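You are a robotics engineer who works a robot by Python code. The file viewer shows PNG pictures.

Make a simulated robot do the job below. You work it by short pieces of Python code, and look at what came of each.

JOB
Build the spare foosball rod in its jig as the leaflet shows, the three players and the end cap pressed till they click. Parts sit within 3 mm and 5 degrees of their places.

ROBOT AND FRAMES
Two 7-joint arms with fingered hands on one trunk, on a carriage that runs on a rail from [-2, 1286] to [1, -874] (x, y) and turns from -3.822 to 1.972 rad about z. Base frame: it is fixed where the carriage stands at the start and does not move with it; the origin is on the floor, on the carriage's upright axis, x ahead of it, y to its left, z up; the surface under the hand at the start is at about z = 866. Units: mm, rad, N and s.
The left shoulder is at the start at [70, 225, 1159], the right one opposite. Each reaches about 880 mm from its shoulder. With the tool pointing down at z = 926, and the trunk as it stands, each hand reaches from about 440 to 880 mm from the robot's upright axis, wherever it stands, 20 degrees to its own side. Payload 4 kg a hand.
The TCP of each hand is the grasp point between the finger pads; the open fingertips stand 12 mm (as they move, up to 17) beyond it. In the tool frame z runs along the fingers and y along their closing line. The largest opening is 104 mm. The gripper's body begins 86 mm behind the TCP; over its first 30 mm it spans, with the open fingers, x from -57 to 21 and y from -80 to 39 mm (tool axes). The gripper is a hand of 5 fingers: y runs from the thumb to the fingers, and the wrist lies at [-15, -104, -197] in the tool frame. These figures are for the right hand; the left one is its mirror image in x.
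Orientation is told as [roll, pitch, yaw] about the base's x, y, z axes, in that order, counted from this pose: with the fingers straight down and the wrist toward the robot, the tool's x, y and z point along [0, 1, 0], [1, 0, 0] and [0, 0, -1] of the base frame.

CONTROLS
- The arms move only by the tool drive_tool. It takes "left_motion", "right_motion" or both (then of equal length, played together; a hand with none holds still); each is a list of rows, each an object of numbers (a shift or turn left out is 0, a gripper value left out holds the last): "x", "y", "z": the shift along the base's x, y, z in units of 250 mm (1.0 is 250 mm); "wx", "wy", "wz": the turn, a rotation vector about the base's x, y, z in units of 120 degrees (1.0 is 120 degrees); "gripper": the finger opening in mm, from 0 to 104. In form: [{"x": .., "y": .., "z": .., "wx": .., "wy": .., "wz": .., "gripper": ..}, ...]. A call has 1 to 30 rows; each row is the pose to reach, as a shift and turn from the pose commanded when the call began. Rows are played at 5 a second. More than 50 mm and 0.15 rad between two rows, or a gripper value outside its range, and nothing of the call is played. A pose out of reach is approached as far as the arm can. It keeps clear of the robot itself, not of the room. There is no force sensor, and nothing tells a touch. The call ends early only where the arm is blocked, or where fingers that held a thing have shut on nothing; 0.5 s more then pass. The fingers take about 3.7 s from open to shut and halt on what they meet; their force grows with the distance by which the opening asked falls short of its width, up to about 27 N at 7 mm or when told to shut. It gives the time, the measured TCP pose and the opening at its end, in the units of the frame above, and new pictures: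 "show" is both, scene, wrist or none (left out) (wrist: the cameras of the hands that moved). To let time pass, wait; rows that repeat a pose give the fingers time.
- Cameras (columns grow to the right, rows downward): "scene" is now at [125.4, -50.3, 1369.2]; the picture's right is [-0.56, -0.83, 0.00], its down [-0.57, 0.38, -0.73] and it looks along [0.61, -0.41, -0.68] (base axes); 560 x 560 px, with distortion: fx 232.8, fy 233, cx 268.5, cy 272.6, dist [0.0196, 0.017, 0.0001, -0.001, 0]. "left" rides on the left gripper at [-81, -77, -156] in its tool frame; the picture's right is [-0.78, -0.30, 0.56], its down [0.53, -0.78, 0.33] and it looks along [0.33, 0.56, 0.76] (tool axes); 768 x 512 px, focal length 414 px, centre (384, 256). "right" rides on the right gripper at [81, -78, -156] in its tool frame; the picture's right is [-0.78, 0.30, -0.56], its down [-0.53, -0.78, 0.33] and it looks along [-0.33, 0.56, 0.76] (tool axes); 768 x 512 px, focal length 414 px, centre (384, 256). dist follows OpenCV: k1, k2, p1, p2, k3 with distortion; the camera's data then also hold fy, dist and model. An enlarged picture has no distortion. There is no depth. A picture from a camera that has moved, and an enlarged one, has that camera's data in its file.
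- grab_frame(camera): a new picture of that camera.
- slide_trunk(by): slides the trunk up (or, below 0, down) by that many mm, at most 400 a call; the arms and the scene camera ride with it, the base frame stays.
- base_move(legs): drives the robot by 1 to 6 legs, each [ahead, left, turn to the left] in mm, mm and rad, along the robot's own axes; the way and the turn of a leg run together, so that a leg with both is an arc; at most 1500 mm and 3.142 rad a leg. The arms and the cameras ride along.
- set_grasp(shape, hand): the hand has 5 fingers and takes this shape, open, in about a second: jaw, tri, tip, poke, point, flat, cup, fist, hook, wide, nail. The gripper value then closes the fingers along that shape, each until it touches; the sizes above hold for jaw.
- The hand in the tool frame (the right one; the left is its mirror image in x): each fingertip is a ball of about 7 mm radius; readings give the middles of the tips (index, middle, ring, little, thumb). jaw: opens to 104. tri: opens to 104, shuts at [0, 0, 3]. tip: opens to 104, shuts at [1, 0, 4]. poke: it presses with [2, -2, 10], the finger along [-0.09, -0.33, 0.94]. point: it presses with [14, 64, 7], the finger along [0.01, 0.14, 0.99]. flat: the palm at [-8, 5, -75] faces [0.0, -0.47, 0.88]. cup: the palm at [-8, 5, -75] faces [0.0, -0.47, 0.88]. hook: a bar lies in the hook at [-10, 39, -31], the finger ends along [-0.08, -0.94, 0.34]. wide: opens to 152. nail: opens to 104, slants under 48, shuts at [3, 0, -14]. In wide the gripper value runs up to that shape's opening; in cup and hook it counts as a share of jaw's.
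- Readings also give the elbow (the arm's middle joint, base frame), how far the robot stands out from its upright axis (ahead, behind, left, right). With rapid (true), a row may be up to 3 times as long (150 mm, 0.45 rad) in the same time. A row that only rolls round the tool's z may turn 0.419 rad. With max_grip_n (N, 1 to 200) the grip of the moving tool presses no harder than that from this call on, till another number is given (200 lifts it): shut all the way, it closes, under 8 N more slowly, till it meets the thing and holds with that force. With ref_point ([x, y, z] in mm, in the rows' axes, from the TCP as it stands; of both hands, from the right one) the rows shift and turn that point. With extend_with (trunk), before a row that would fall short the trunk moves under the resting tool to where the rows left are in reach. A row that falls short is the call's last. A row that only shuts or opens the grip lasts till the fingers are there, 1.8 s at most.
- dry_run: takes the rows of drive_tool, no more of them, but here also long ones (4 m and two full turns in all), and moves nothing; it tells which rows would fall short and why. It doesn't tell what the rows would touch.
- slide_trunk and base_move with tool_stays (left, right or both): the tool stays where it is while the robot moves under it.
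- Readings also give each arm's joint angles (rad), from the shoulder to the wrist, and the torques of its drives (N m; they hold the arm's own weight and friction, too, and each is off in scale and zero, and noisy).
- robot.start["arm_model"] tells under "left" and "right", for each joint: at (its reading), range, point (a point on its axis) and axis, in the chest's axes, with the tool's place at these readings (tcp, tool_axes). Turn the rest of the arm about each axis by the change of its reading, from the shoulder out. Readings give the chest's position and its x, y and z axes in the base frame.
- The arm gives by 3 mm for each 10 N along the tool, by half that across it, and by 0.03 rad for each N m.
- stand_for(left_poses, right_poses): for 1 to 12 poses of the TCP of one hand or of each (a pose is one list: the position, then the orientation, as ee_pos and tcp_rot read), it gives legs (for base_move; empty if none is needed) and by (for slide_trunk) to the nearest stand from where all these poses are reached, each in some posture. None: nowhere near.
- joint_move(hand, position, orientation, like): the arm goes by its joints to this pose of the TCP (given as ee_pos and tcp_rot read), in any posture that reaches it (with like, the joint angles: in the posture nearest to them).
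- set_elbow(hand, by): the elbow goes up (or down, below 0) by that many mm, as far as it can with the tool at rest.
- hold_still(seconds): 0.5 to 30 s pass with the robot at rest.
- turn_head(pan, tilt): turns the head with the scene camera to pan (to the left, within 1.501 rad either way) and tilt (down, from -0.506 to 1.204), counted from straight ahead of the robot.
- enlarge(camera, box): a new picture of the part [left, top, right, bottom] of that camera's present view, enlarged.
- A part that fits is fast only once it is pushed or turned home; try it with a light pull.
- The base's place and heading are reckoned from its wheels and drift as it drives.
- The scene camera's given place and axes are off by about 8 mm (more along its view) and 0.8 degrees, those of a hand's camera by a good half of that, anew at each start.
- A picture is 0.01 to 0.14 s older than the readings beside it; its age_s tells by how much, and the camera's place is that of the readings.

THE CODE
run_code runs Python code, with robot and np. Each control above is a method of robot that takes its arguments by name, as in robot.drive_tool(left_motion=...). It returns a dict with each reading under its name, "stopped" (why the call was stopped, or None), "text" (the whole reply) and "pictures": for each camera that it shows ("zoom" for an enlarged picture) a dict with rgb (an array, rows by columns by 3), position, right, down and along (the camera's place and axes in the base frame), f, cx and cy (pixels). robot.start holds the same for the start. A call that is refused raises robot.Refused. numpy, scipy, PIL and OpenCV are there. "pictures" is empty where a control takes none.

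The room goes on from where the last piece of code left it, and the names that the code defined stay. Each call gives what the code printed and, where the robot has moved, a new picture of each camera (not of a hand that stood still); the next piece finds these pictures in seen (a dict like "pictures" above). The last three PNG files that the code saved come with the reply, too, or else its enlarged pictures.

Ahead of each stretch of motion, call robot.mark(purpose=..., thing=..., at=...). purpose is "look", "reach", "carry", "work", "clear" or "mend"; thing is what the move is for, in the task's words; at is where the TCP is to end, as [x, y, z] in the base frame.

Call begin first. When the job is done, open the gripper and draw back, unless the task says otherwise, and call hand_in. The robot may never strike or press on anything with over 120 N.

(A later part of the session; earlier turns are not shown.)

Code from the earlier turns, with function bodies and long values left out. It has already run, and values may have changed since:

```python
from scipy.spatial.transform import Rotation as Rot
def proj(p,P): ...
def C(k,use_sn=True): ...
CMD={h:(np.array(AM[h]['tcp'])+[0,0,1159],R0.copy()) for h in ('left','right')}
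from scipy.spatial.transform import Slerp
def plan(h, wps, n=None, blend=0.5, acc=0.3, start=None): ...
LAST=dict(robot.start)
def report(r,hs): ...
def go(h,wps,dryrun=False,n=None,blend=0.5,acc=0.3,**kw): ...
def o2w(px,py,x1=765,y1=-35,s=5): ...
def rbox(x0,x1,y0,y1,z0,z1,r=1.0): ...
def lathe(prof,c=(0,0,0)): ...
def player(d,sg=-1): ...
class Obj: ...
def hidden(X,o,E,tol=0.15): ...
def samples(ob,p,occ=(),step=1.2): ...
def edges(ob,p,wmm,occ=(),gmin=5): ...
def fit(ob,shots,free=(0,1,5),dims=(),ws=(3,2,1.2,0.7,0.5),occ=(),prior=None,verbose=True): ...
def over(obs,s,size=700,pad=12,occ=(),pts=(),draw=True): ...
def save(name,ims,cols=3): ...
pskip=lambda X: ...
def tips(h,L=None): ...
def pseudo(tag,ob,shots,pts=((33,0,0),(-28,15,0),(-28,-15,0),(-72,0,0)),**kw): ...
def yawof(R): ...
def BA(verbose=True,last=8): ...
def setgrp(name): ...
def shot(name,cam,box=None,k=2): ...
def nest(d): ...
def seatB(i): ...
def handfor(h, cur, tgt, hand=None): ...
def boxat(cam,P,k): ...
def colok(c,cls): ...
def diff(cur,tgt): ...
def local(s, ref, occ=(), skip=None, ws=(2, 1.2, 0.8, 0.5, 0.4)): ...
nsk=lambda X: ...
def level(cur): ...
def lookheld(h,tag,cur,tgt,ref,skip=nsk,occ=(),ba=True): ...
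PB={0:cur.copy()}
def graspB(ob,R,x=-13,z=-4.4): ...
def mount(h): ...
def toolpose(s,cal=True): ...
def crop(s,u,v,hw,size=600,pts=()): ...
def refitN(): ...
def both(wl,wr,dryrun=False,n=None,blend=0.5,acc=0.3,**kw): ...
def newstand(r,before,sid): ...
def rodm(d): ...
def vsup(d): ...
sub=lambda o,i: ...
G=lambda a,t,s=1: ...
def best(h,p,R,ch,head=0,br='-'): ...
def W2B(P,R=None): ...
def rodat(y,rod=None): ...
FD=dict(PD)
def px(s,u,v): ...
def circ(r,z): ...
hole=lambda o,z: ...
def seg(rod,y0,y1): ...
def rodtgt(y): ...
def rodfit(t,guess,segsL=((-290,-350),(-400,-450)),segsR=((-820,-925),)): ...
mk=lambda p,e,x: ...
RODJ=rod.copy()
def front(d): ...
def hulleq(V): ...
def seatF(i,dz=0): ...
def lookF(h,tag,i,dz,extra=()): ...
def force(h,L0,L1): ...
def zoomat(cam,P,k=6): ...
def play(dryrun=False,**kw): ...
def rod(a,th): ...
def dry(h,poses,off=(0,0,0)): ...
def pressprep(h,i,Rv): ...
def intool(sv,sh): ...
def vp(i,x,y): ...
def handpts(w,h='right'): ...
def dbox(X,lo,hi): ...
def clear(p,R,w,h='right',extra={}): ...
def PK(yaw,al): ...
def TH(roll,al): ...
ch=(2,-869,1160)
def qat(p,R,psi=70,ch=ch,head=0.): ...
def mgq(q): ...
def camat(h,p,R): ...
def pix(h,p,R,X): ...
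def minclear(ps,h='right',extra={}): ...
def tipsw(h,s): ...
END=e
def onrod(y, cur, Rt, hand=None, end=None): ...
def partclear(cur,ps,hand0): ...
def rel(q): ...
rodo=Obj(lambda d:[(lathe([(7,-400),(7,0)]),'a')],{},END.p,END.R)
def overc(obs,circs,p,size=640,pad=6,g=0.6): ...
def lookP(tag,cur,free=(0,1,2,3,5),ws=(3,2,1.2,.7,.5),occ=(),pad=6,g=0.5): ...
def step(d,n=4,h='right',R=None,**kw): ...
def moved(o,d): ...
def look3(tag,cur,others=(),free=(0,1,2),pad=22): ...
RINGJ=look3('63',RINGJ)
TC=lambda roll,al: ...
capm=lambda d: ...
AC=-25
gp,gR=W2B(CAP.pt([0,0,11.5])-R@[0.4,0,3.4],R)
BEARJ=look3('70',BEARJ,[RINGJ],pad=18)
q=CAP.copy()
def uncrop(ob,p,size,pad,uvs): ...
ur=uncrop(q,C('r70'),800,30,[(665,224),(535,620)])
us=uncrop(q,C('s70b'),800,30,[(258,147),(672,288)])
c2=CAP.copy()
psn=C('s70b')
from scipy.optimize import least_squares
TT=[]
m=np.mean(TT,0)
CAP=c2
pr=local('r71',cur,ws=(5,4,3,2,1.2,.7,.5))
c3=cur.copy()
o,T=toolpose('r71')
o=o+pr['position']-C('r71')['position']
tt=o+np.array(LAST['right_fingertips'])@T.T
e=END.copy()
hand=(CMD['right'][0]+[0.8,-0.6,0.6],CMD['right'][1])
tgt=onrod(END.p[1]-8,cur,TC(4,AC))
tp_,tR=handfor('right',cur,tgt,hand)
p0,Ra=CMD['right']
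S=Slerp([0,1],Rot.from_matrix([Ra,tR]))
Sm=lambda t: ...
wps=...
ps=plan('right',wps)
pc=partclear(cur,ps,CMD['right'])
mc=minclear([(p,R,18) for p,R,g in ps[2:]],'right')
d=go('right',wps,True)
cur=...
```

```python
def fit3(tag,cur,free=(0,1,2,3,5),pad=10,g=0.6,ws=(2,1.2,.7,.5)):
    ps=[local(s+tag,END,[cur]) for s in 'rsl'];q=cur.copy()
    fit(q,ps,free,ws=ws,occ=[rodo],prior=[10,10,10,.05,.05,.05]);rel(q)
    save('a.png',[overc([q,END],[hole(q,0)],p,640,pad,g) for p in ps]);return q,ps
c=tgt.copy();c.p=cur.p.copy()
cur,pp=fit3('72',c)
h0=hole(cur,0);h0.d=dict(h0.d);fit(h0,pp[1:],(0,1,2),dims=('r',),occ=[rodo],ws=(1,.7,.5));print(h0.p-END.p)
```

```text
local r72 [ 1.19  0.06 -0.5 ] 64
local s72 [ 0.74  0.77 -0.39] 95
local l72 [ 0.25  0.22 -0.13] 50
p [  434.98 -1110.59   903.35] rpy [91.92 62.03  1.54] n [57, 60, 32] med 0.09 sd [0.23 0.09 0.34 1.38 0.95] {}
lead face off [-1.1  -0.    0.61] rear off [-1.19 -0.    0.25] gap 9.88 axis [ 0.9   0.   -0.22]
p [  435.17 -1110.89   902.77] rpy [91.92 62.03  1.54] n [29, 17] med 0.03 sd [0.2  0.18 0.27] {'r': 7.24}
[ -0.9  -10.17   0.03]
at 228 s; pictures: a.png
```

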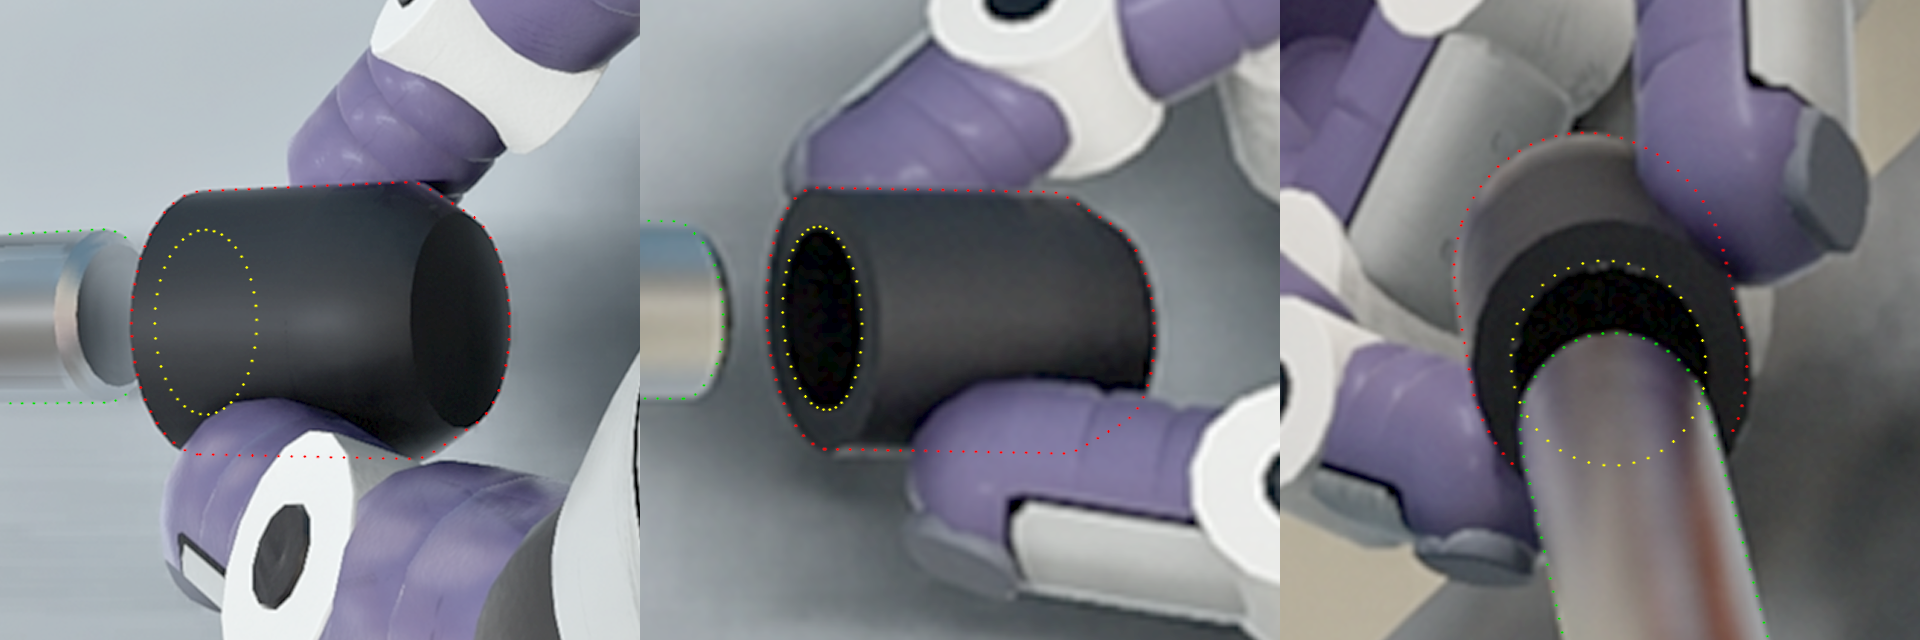

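```python
def look4(tag,cur,hl=True):
    c=cur.pt([0,0,2])
    shot('r'+tag,'right',[256,216,512,408],4);shot('s'+tag,'scene',boxat('scene',c,6),6);shot('l'+tag,'left',boxat('left',c,6),6)
    q,ps=fit3(tag,cur,ws=(3,2,1.2,.7,.5))
    if hl:
        h0=hole(q,0);h0.d=dict(h0.d);fit(h0,ps[1:],(0,1,2),occ=[rodo],ws=(1,.7,.5));print('hole',h0.p-END.p)
    return q,ps
cur.p=h0.p.copy();cur.R=tgt.R.copy()
p0,Ra=CMD['right']
play(right=[(p0+d,Ra,12.5) for d in ([0.3,1.2,0],[0.65,3.7,0],[0.85,6.3,0],[0.85,7.8,0])])
cur,pp=look4('73',moved(cur,[0.85,7.8,0]))
```

```text
right t 229.4 pos [437.7, -1114.9, 903.8] err [ 0.36 -0.06  1.02] rot err [-0.57 -2.47  1.  ] grip 16.1
  q [-0.447, 1.325, -0.009, 2.051, 2.402, -0.36, -0.024] tau [7.82, 14.07, 5.93, 3.25, 0.35, 0.25, 0.05] elbow [55.9, -1424.3, 1078.3] chest [2.0, -868.0, 1162.9]
  tips [[0.8, 14.8, 3.4], [-8.0, -2.7, -58.2], [-25.2, -5.2, -65.8], [-38.1, -5.2, -70.5], [-0.1, -15.1, 1.5]]
right joints allow a turn about the tool's z of [2.618, -3.142]
local r73 [ 0.89  0.   -0.35] 54
local s73 [ 0.7   0.66 -0.25] 95
local l73 [ 0.32  0.23 -0.27] 49
p [  436.22 -1102.22   903.04] rpy [91.52 62.03  0.75] n [57, 45, 40] med 0.09 sd [0.22 0.1  0.33 1.42 1.  ] {}
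lead face off [0.14 0.   0.3 ] rear off [-0.12 -0.    0.01] gap 1.51 axis [ 0.71  0.   -0.66]
p [  436.14 -1102.38   902.77] rpy [91.52 62.03  0.75] n [13, 0] med 0.02 sd [ 9.81  7.37 14.67] {}
hole [ 0.07 -1.66  0.03]
at 229 s; pictures: scene, right, a.png
```

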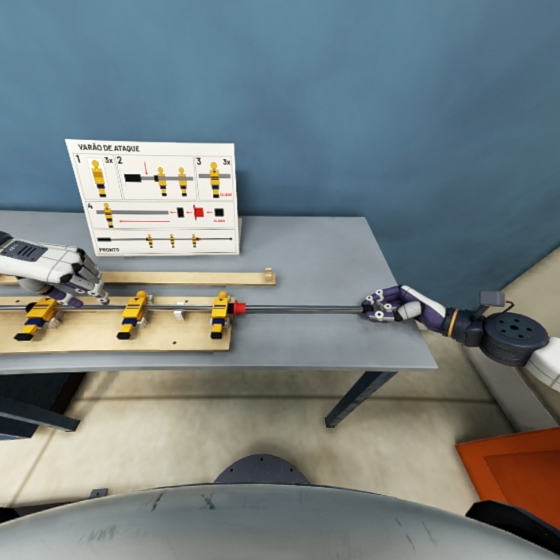

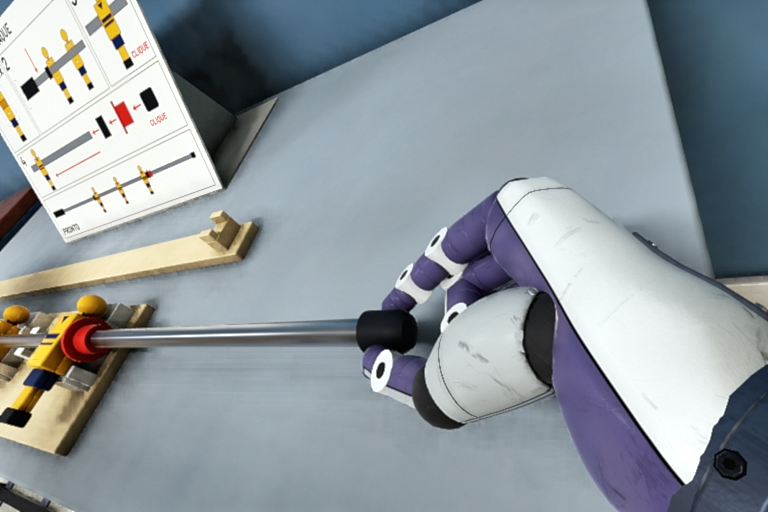

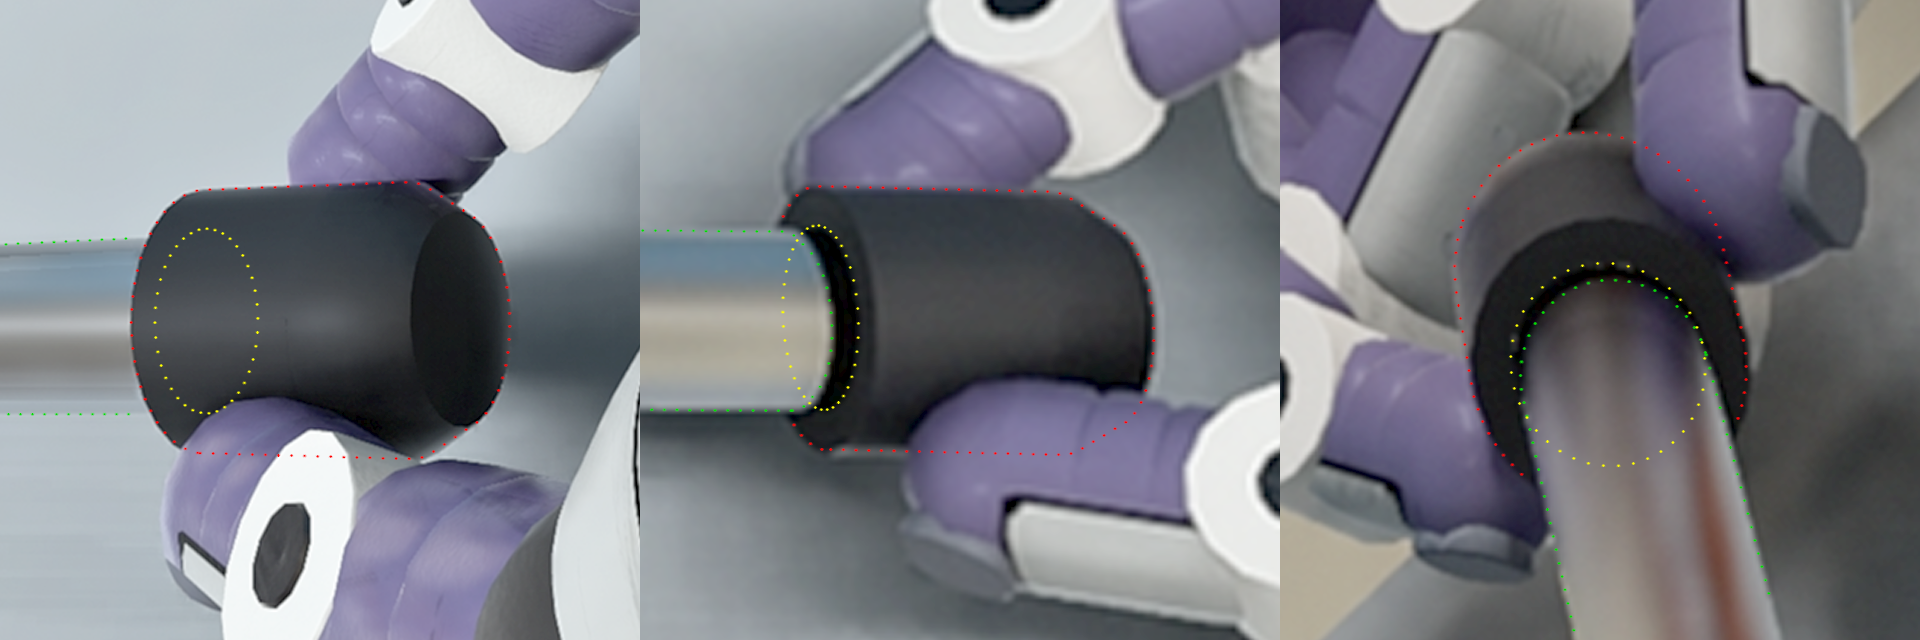

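```python
REF3=Obj(front,FD,PB[2].p.copy(),PB[2].R.copy(),pskip)
def p3(tag):
    shot('s'+tag+'p','scene',boxat('scene',PB[2].pt([-15,0,0]),6),6);q=REF3.copy()
    fit(q,['s'+tag+'p'],(0,1,5),occ=[rodo,RINGJ,BEARJ],ws=(2,1.2,.7,.5),verbose=False);return q.p-REF3.p
P3_0=p3('73');S73=local('s73',END,[cur]);D73=C('s73')['position']-S73['position'];print(P3_0,D73)
def capdepth(tag,cur):
    d=p3(tag)-P3_0;print('player 3 shift in view',d)
    shot('s'+tag,'scene',boxat('scene',END.p,6),6);shot('r'+tag,'right',[256,216,512,408],4);shot('l'+tag,'left',boxat('left',END.p,6),6)
    p=dict(C('s'+tag));p['position']=p['position']-D73-d*[0,1,0]
    q=cur.copy();fit(q,[p],(0,1),ws=(5,3,2,1.2,.7,.5),occ=[rodo],prior=[1,10,1,.05,.05,.05])
    v=q.p-p['position'];yy=q.p[1]
    print('depth %.2f'%(yy-END.p[1]),'x off %.2f'%(q.p[0]-END.p[0]))
    pr=local('r'+tag,q,[rodo],ws=(5,3,2,1.2,.8,.5));pl=local('l'+tag,END,[q])
    save('a.png',[overc([q,END],[hole(q,0)],s,640,14,0.6) for s in (pr,p,pl)]);return q
p0,Ra=CMD['right'];L0=dict(LAST);PC0=p0.copy()
robot.mark(purpose='work',thing='end cap',at=(p0+[0,20,0]).tolist())
play(right=[(p0+[0,d,-0.1],Ra,12.5) for d in (0.7,2,3.5,5.5,8,10.3,11.5)])
print(force('right',L0,LAST))
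cur.R=tgt.R.copy();cur.p[[0,2]]=END.p[[0,2]]
cur=capdepth('74',moved(cur,[0,11,0]))
```

```text
local s73 [ 0.7   0.66 -0.25] 95
[ 0.44 -0.65  0.  ] [ 0.7   0.66 -0.25]
right t 231.1 pos [437.6, -1103.3, 903.5] err [0.26 0.04 0.82] rot err [-0.57 -2.47  1.  ] grip 16.9
  q [-0.382, 1.337, -0.089, 2.073, 2.375, -0.318, 0.007] tau [8.29, 14.26, 5.74, 3.25, 0.32, 0.22, 0.06] elbow [60.1, -1424.2, 1080.9] chest [2.0, -868.1, 1162.9]
  tips [[0.3, 14.4, 4.2], [-8.0, -2.7, -58.2], [-25.5, -4.5, -66.1], [-38.1, -5.2, -70.5], [-0.1, -15.1, 1.5]]
right joints allow a turn about the tool's z of [0.175, -3.316]
[-0.04 -0.21  0.21]
player 3 shift in view [-0.04  0.02  0.  ]
p [  435.77 -1091.05   902.74] rpy [90.   62.05  0.06] n [46] med 0.14 sd [0.16 0.15] {}
depth 9.67 x off -0.30
local r74 [-1.27 -0.09  0.14] 55
local l74 [-0.13 -0.    0.15] 24
at 231 s; pictures: scene, right, a.png
```

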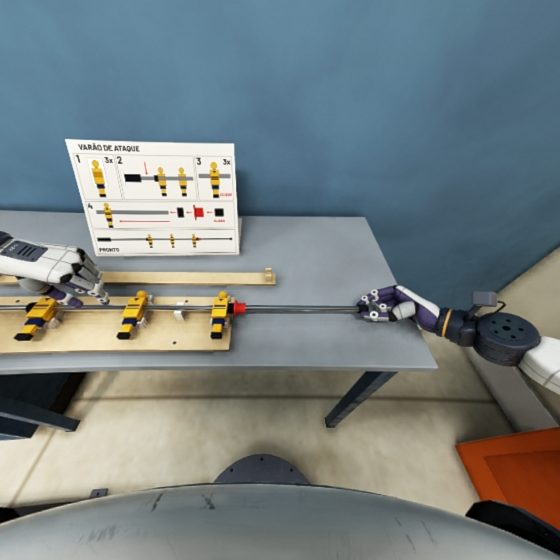

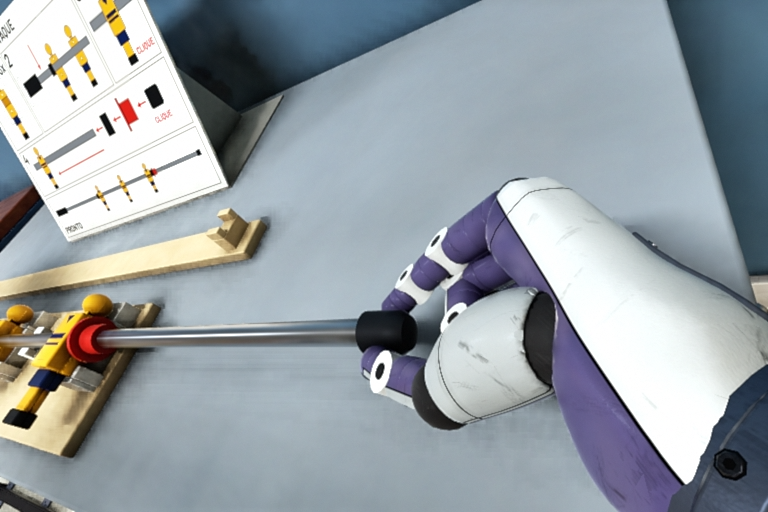

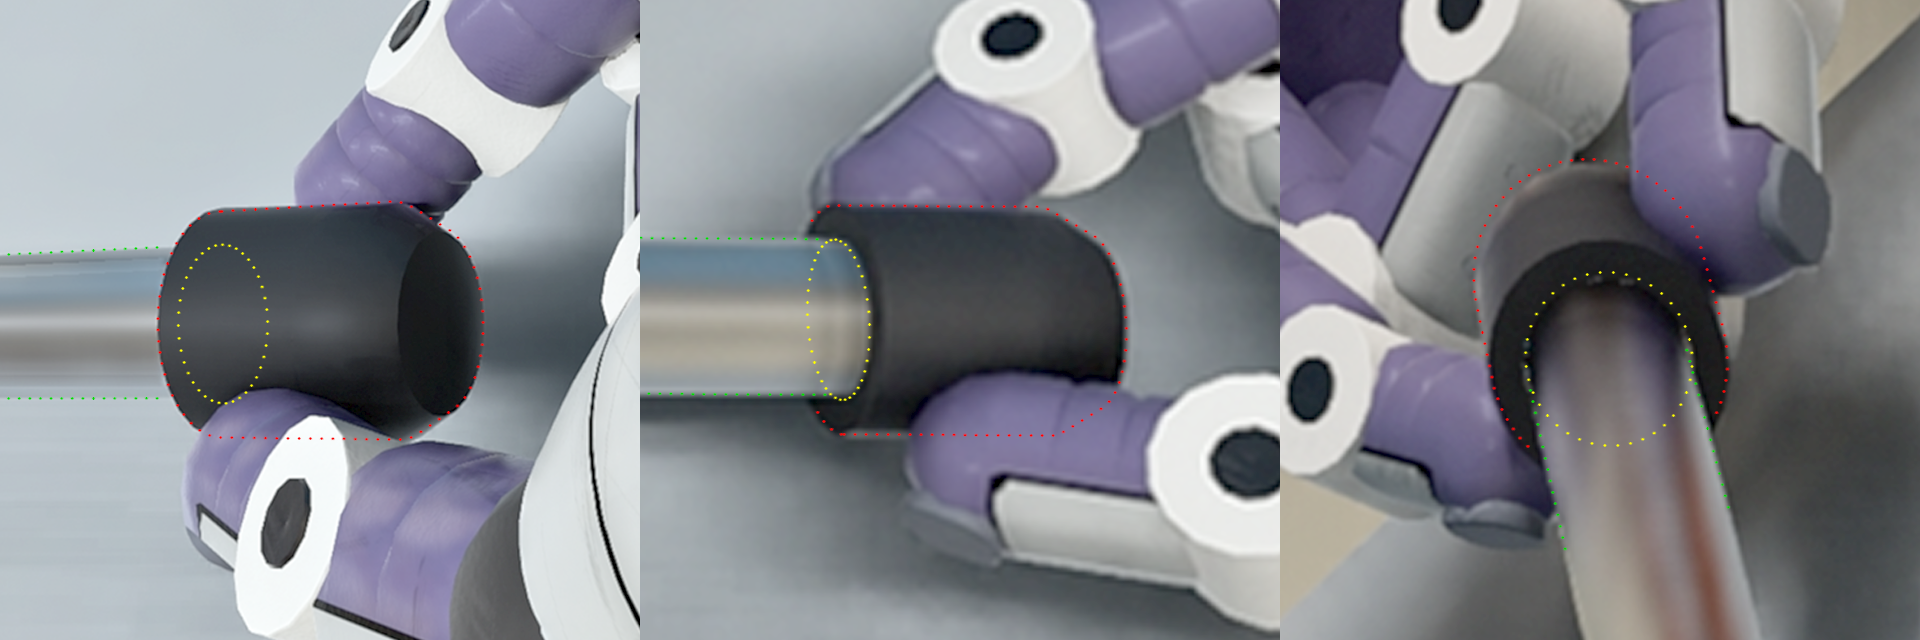

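```python
p0,Ra=CMD['right'];L0=dict(LAST)
play(right=[(p0+[0,d,0],Ra,12.5) for d in (1,3,5.2,7.4,9.4,11,12)],max_grip_n=22)
print(force('right',L0,LAST))
cur=capdepth('75',moved(cur,[0,7,0]))
```

```text
right t 232.9 pos [438.6, -1097.7, 902.5] err [ 1.26 -6.36 -0.18] rot err [-3.6  -3.34 -1.79] grip 16.5
  q [-0.319, 1.349, -0.159, 2.087, 2.346, -0.284, 0.042] tau [9.15, 12.29, 4.6, 6.97, 0.52, -0.35, 0.15] elbow [66.8, -1426.1, 1082.3] chest [-0.2, -869.5, 1161.7]
  tips [[1.0, 14.6, 2.6], [-8.0, -2.7, -58.2], [-25.5, -4.5, -66.1], [-38.1, -5.2, -70.5], [-0.8, -15.4, 1.9]]
right joints allow a turn about the tool's z of [0.0, -3.316]
[ -4.86 -13.88   2.73]
player 3 shift in view [0.11 0.04 0.  ]
p [  436.45 -1087.7    902.74] rpy [90.   62.05  0.06] n [43] med 0.07 sd [0.14 0.14] {}
depth 13.01 x off 0.38
local r75 [-1.04  0.52  0.54] 56
local l75 [0.12 0.   0.09] 23
at 233 s; pictures: scene, right, a.png
```

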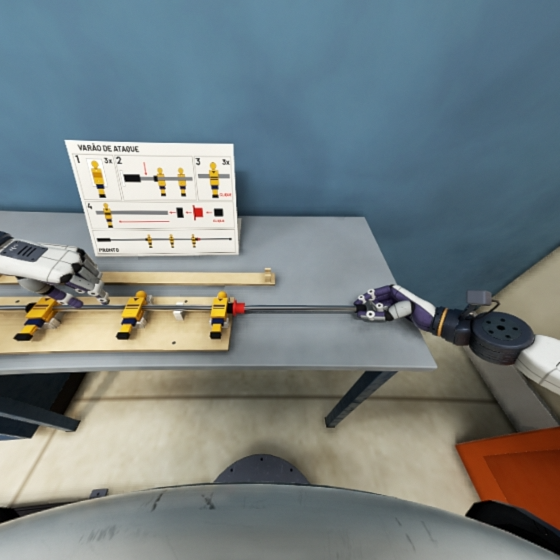

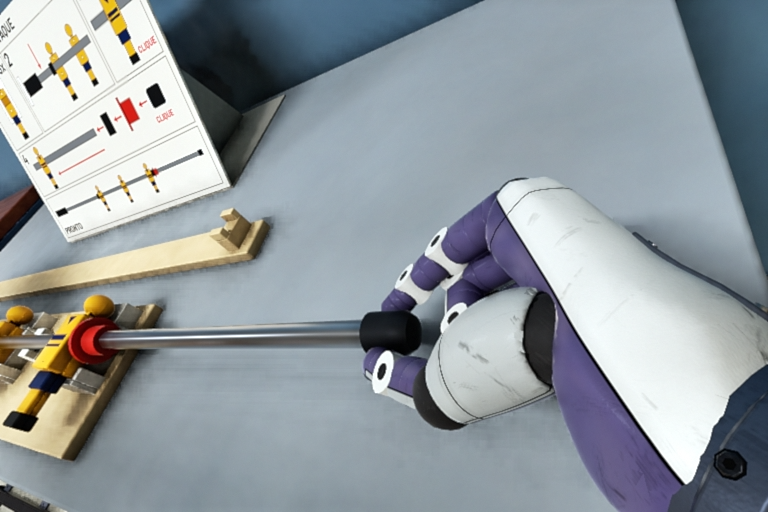

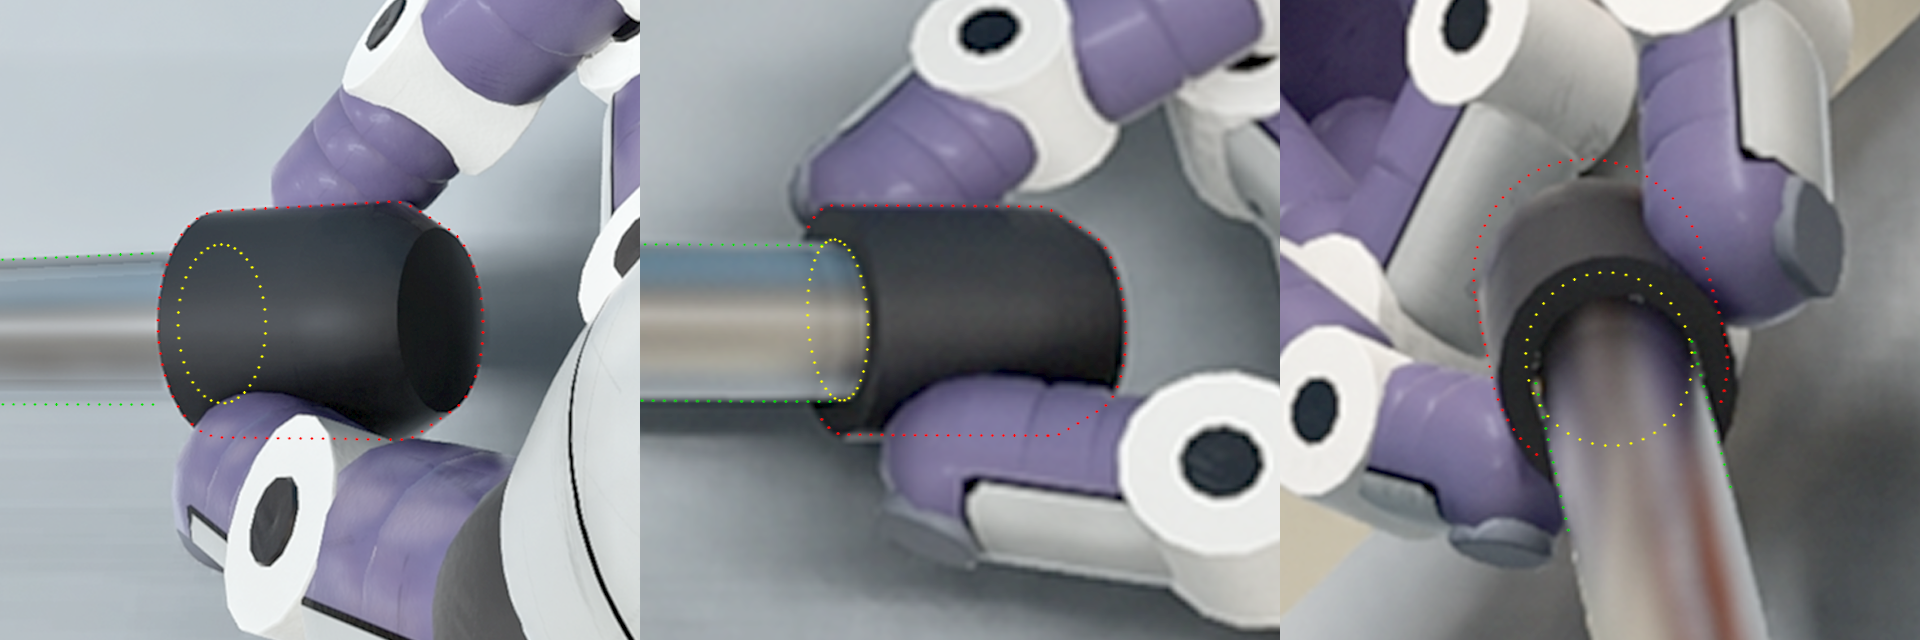

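```python
p0,Ra=CMD['right']
play(right=[(p0+[-0.2*d,d,0.05*d],Ra,12.5) for d in (1,2.7,4.5,6)])
print(force('right',L0,LAST))
cur=capdepth('76',moved(cur,[0,0.7,0]))
```

```text
right t 234.1 pos [437.9, -1093.3, 904.1] err [ 1.76 -7.96  1.12] rot err [-4.69 -5.3  -2.73] grip 16.8
  q [-0.288, 1.354, -0.197, 2.098, 2.327, -0.264, 0.061] tau [8.93, 11.63, 4.43, 7.76, 0.59, -0.66, 0.17] elbow [67.7, -1424.2, 1084.3] chest [0.0, -869.9, 1161.7]
  tips [[0.8, 13.5, 3.5], [-8.0, -2.7, -58.2], [-25.5, -4.5, -66.1], [-38.1, -5.2, -70.5], [-2.0, -14.5, 2.0]]
right joints allow a turn about the tool's z of [0.0, -3.316]
[ -3.89 -15.29   2.33]
player 3 shift in view [ 0.09 -0.02  0.  ]
p [  436.38 -1087.75   902.74] rpy [90.   62.05  0.06] n [42] med 0.11 sd [0.16 0.15] {}
depth 12.97 x off 0.31
local r76 [0.76 0.21 0.96] 56
local l76 [0.12 0.   0.06] 23
at 234 s; pictures: scene, right, a.png
```

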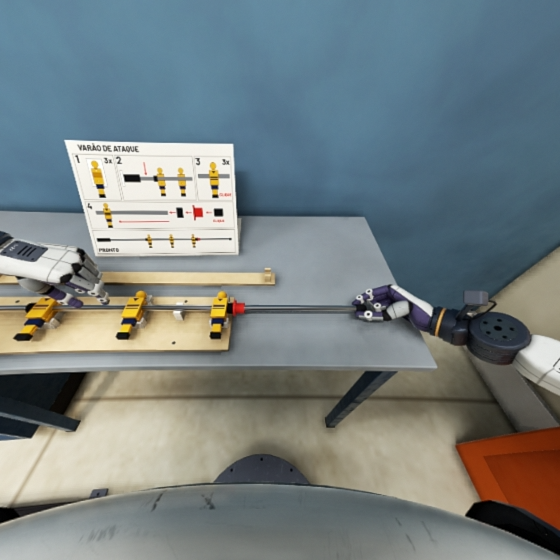

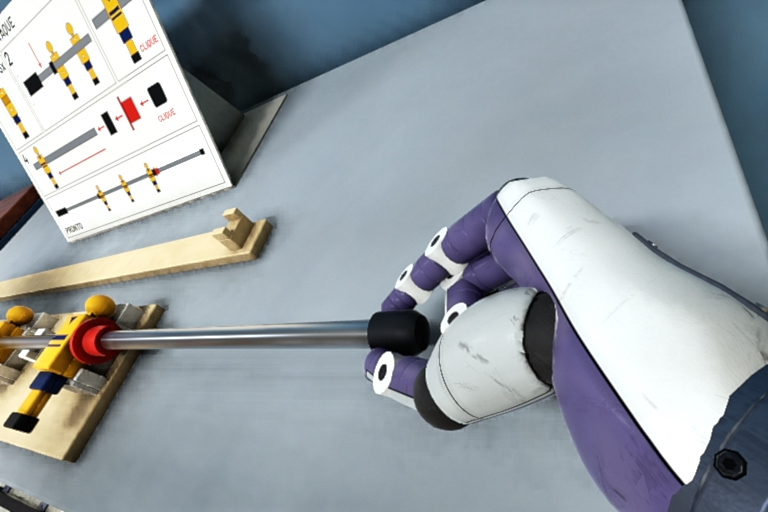

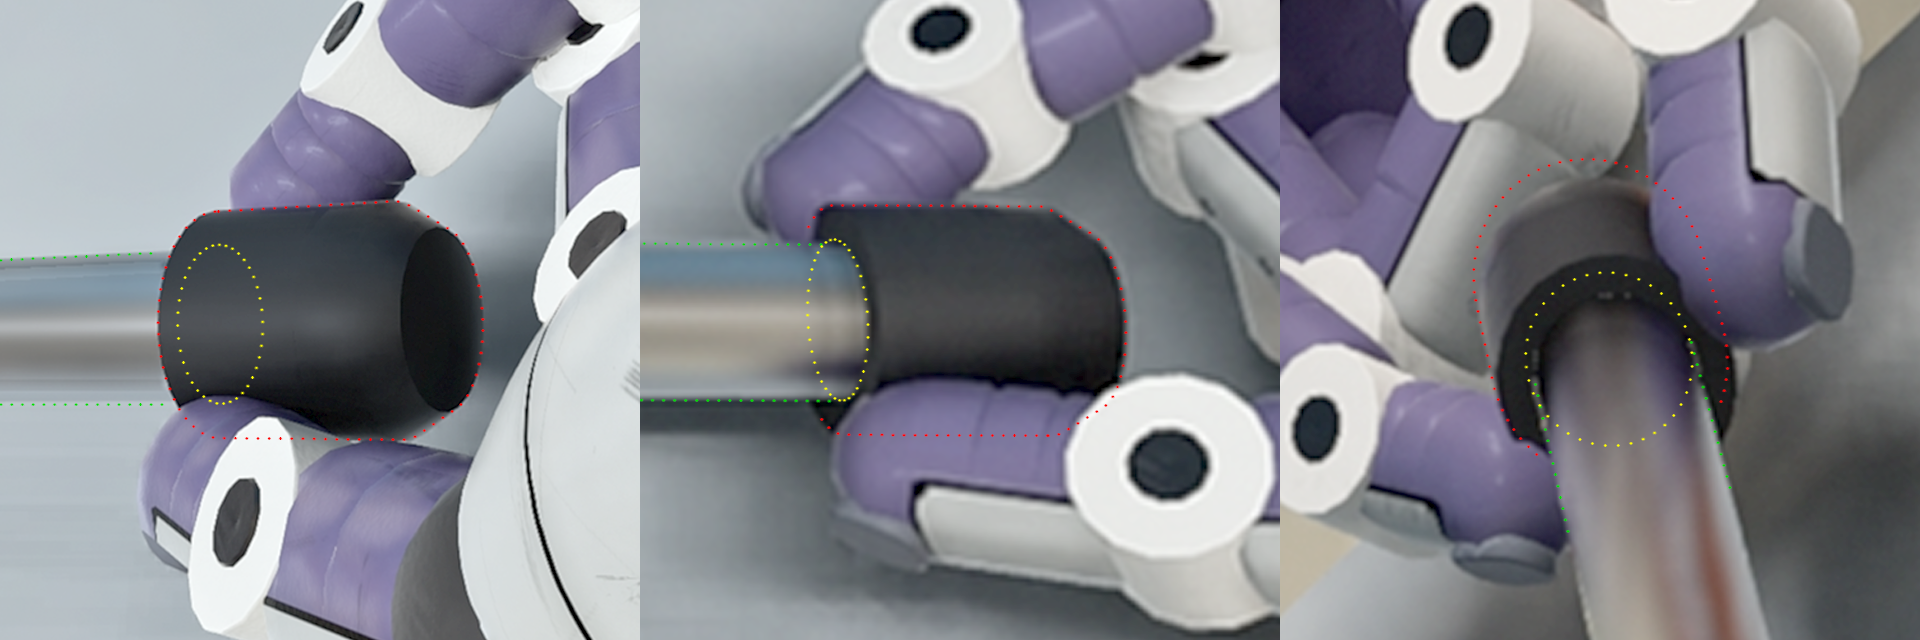

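```python
p0,Ra=CMD['right']
pu=np.array([PC0[0],p0[1]-10.0,PC0[2]-0.3])
robot.mark(purpose='work',thing='end cap',at=pu.tolist())
step(pu-p0,6)
print(force('right',L0,LAST))
cur=capdepth('77',moved(cur,[0,-1,0]))
```

```text
right t 235.7 pos [436.9, -1097.1, 903.0] err [-0.44 -1.76  0.52] rot err [-3.57 -2.33 -7.79] grip 16.0
  q [-0.347, 1.346, -0.136, 2.093, 2.347, -0.279, 0.038] tau [8.91, 13.97, 6.87, 4.58, 0.61, 0.27, 0.16] elbow [62.4, -1423.5, 1080.3] chest [1.5, -868.6, 1162.2]
  tips [[5.1, 14.1, 3.7], [-8.0, -2.7, -58.2], [-25.5, -4.5, -66.1], [-38.1, -5.2, -70.5], [2.2, -14.3, 3.1]]
right joints allow a turn about the tool's z of [0.175, -3.316]
[-0.63 -1.88 -2.75]
player 3 shift in view [0.55 0.22 0.  ]
p [  437.77 -1089.33   902.74] rpy [90.   62.05  0.06] n [40] med 0.07 sd [0.15 0.14] {}
depth 11.39 x off 1.70
local r77 [-1.66  1.72  1.91] 58
local l77 [0.11 0.   0.23] 24
at 236 s; pictures: scene, right, a.png
```

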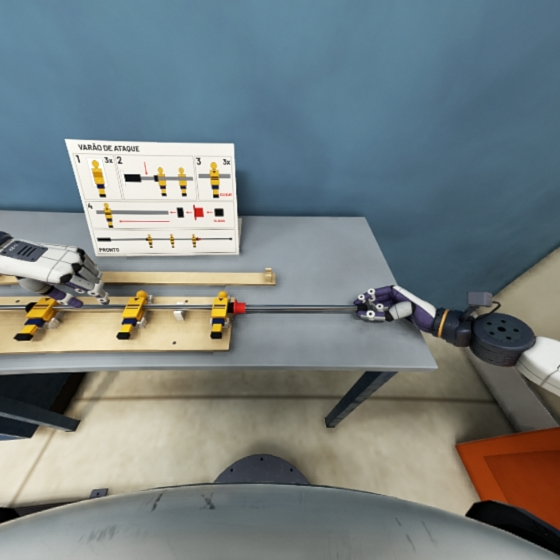

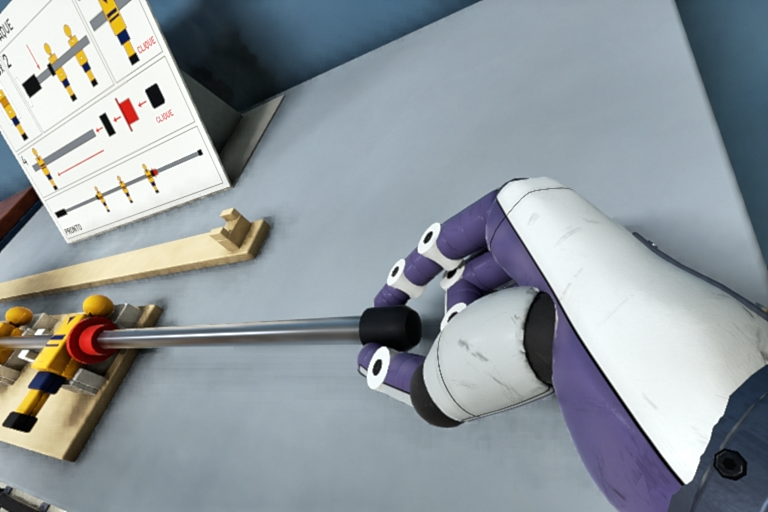

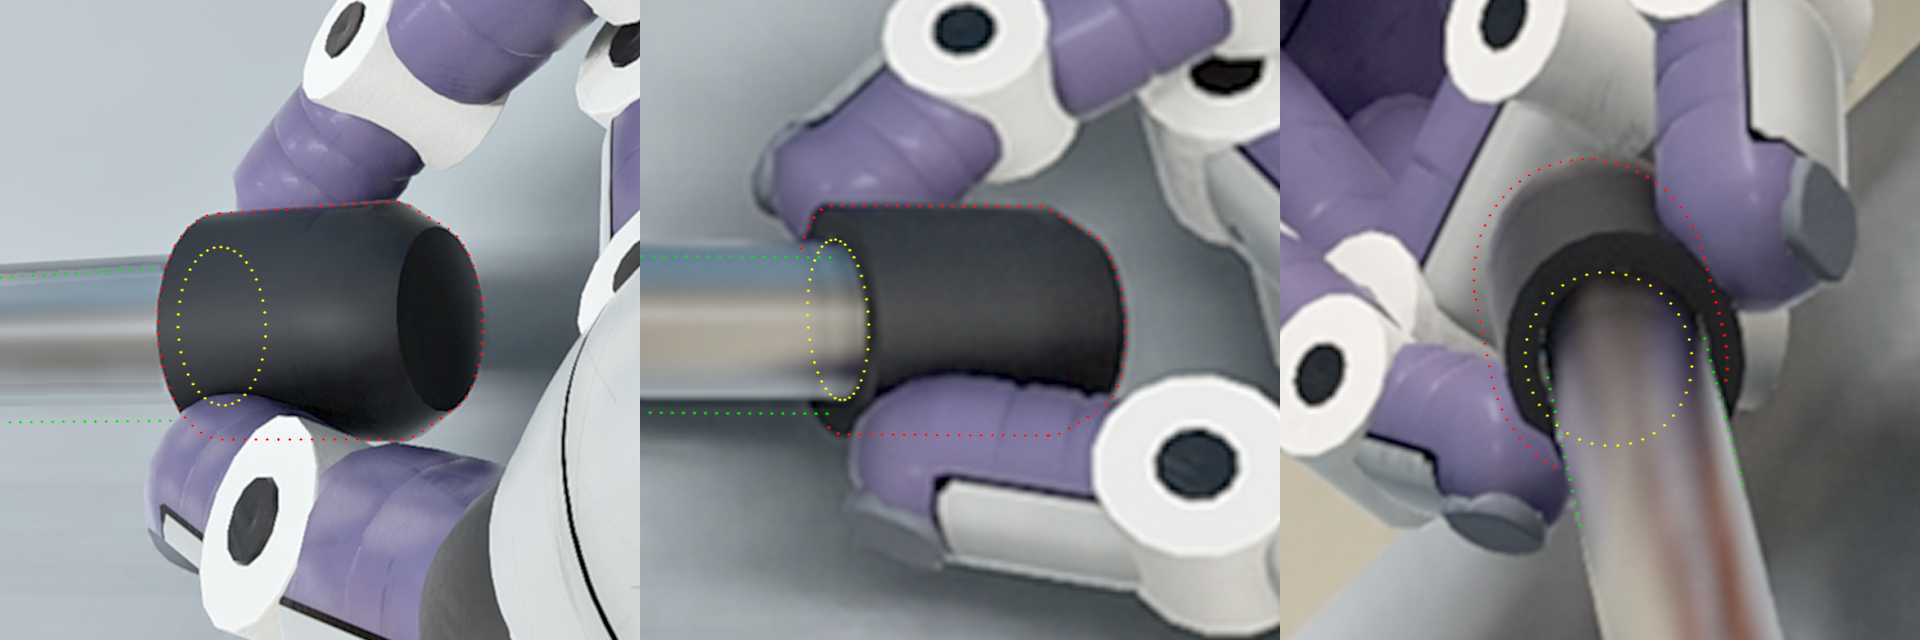

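```python
step([0,-4,-1.0],4,max_grip_n=12)
print(force('right',L0,LAST))
cur=capdepth('78',moved(cur,[0,-1.5,0]))
def stereo(tag,cur):
    d=C('s'+tag);p=dict(d);p['position']=p['position']-D73
    l=dict(C('l'+tag));l['position']=l['position']-np.array([0.32,0.23,-0.27])
    q=cur.copy();fit(q,[p,l],(0,1,2),occ=[rodo],ws=(3,2,1.2,.7,.5));rel(q)
    s=seg(Obj(RODJ.fn,RODJ.d,END.p,END.R),-1080,-1040);s0=s.p.copy();fit(s,[p,l],(0,2),occ=[q],ws=(3,2,1.2,.7,.5));print('rod moved',s.p-s0)
for t in ('74','75','76','77','78'): stereo(t,cur)
```

```text
right t 236.9 pos [437.4, -1097.9, 902.0] err [0.06 1.44 0.52] rot err [-3.56 -2.34 -5.79] grip 16.2
  q [-0.363, 1.337, -0.115, 2.084, 2.354, -0.295, 0.026] tau [7.88, 13.26, 6.38, 2.56, 0.4, 0.4, 0.05] elbow [61.3, -1422.9, 1080.6] chest [0.8, -867.9, 1162.3]
  tips [[0.6, 13.6, 3.6], [-8.0, -2.7, -58.2], [-25.5, -4.5, -66.1], [-38.1, -5.2, -70.5], [2.2, -14.3, 3.1]]
right joints allow a turn about the tool's z of [0.175, -3.316]
[ 0.34  2.17 -0.97]
player 3 shift in view [-0.04 -0.04  0.  ]
p [  435.98 -1090.25   902.74] rpy [90.   62.05  0.06] n [42] med 0.09 sd [0.15 0.15] {}
depth 10.46 x off -0.09
local r78 [-0.39 -0.63 -0.66] 58
local l78 [1.01 0.   0.55] 24
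p [  436.04 -1091.28   902.2 ] rpy [90.   62.05  0.06] n [46, 42] med 0.14 sd [0.14 0.2  0.19] {}
lead face off [-0.02 -0.   -0.54] rear off [-0.02 -0.   -0.54] gap -9.43 axis [-0. -0.  0.]
p [  435.84 -1060.     902.75] rpy [90.    0.    0.06] n [64, 24] med 0.04 sd [0.76 1.19] {}
rod moved [-0.19  0.    0.01]
p [  437.33 -1088.46   901.16] rpy [90.   62.05  0.06] n [43, 37] med 0.19 sd [0.16 0.2  0.22] {}
lead face off [ 1.27  0.   -1.58] rear off [ 1.27  0.   -1.58] gap -12.26 axis [-0. -0.  0.]
p [  435.55 -1060.     903.7 ] rpy [90.    0.    0.06] n [64, 24] med 0.08 sd [0.76 1.2 ] {}
rod moved [-0.47  0.    0.96]
p [  437.34 -1088.64   901.01] rpy [90.   62.05  0.06] n [42, 38] med 0.18 sd [0.16 0.19 0.19] {}
lead face off [ 1.28  0.   -1.73] rear off [ 1.28  0.   -1.73] gap -12.07 axis [-0. -0.  0.]
p [  435.46 -1060.     903.83] rpy [90.    0.    0.06] n [64, 24] med 0.07 sd [0.76 1.21] {}
rod moved [-0.56  0.    1.08]
p [  437.67 -1089.     902.96] rpy [90.   62.05  0.06] n [40, 18] med 0.11 sd [0.19 0.2  0.23] {}
lead face off [1.62 0.   0.22] rear off [1.62 0.   0.22] gap -11.71 axis [-0. -0.  0.]
p [  431.54 -1060.     911.55] rpy [90.    0.    0.06] n [64, 17] med 0.27 sd [0.98 1.52] {}
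rod moved [-4.48  0.    8.81]
p [  437.66 -1091.21   901.6 ] rpy [90.   62.05  0.06] n [43, 40] med 0.36 sd [0.19 0.25 0.22] {}
lead face off [ 1.6   0.   -1.14] rear off [ 1.6   0.   -1.14] gap -9.51 axis [-0. -0.  0.]
p [  442.21 -1060.     893.  ] rpy [90.    0.    0.06] n [64, 15] med 0.11 sd [0.79 1.25] {}
rod moved [ 6.18  0.   -9.74]
at 237 s; pictures: scene, a.png
```

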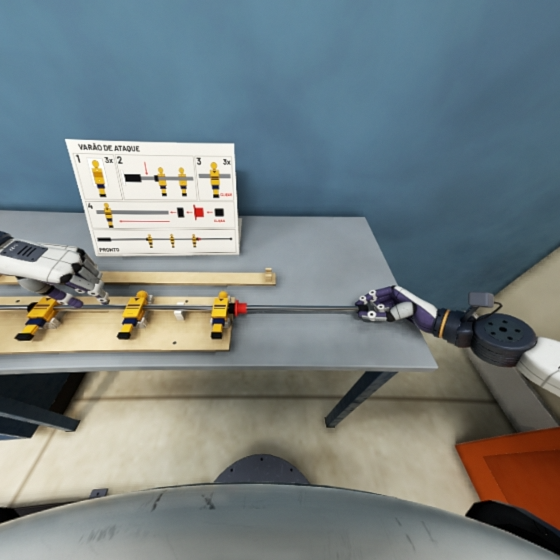

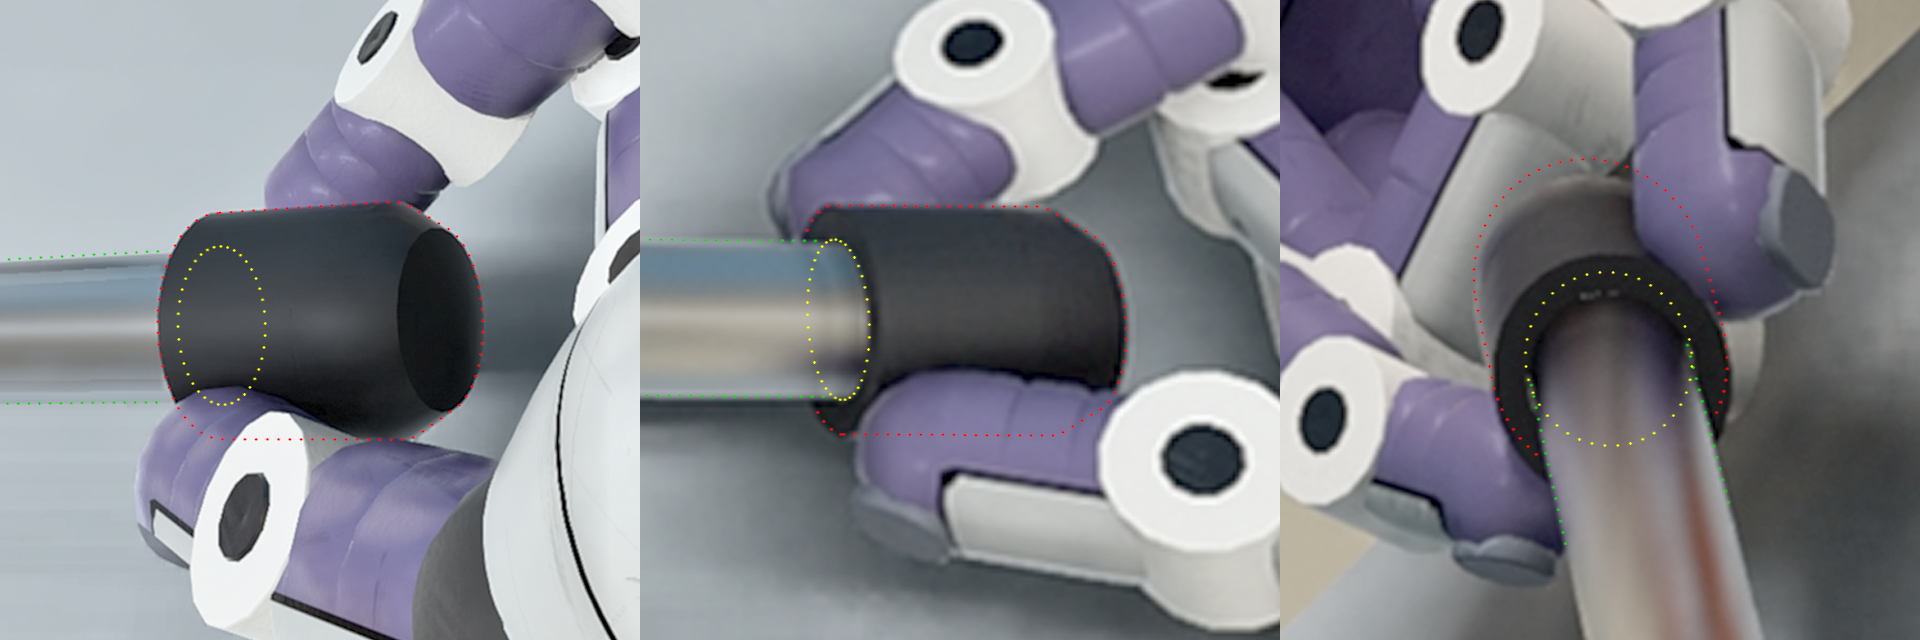

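```python
fdir=np.array([-0.09,-0.33,0.94]);fdir/=np.linalg.norm(fdir)
def PO(roll,dn=0):
    R=TC(roll,0);a=R@fdir;b=np.array([0,np.cos(np.radians(dn)),-np.sin(np.radians(dn))]);v=np.cross(a,b)
    return Rot.from_rotvec(v/np.linalg.norm(v)*np.arccos(a@b)).as_matrix()@R
tipP=np.array([2,-2,10.])
for roll in (50,60,70,80,90):
  for dn in (0,4,8):
    R=PO(roll,dn);p=np.array([436.3,-1110,902.7])-R@tipP
    print(roll,dn,clear(p,R,0).get('table'),clear(p,R,32).get('table'),best('right',p,R,ch),qat(p,R,75).round(2),np.degrees(Rot.from_matrix(R@CMD['right'][1].T).magnitude()).round())
print(CMD['right'],PC0)
print(robot.start.keys())
```

```text
50 0 1.3 1.3  0.29/10 [-0.61  1.21  0.24  2.22  1.44 -0.56  1.75] 53.0
50 4 4.7 4.7  0.26/10 [-0.6   1.22  0.25  2.26  1.32 -0.6   1.84] 51.0
50 8 8.2 8.2  0.23/10 [-0.59  1.23  0.25  2.29  1.21 -0.64  1.92] 49.0
60 0 5.2 5.2  0.31/14 [-0.48  1.26  0.19  2.2   1.51 -0.74  1.87] 61.0
60 4 8.5 8.5  0.28/14 [-0.46  1.27  0.18  2.24  1.41 -0.77  1.95] 59.0
60 8 12.0 12.0  0.25/14 [-0.43  1.28  0.16  2.27  1.31 -0.82  2.02] 58.0
70 0 9.9 9.9  0.35/29 [-0.28  1.3   0.04  2.16  1.6  -0.9   1.97] 69.0
70 4 13.1 12.9  0.32/29 [-0.23  1.31  0.02  2.19  1.51 -0.94  2.04] 68.0
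70 8 16.5 15.2  0.29/29 [-0.17  1.32 -0.03  2.23  1.43 -0.98  2.1 ] 67.0
80 0 12.1 10.0  0.41/45 [ 0.02  1.32 -0.2   2.1   1.69 -1.06  2.05] 78.0
80 4 15.3 12.4  0.38/45 [ 0.09  1.33 -0.25  2.13  1.62 -1.1   2.11] 77.0
80 8 18.7 14.6  0.35/45 [ 0.17  1.34 -0.31  2.16  1.54 -1.14  2.18] 76.0
90 0 14.6 10.1  0.49/55 [ 0.34  1.32 -0.48  2.02  1.78 -1.21  2.12] 87.0
90 4 18.2 12.6  0.46/59 [ 0.41  1.32 -0.54  2.05  1.72 -1.24  2.18] 86.0
90 8 21.6 14.8  0.43/59 [ 0.5   1.31 -0.6   2.08  1.66 -1.28  2.25] 86.0
(array([  437.34, -1099.34,   901.48]), array([[ 0.08,  1.  ,  0.01],
       [ 0.41, -0.04,  0.91],
       [ 0.91, -0.07, -0.41]])) [  437.34 -1114.84   902.78]
dict_keys(['stopped', 'text', 't', 'left_ee_pos', 'left_tcp_rot', 'left_grip_width', 'left_shape', 'left_fingertips', 'left_joint angles', 'left_joint torques', 'left_elbow', 'right_ee_pos', 'right_tcp_rot', 'right_grip_width', 'right_shape', 'right_fingertips', 'right_joint angles', 'right_joint torques', 'right_elbow', 'trunk travel left (down, up)', 'robot x, y, heading', 'stands out', 'chest position', 'chest axes', 'head pan, tilt', 'pictures', 'arm_model'])
at 237 s; pictures: none, as the robot has not moved
```

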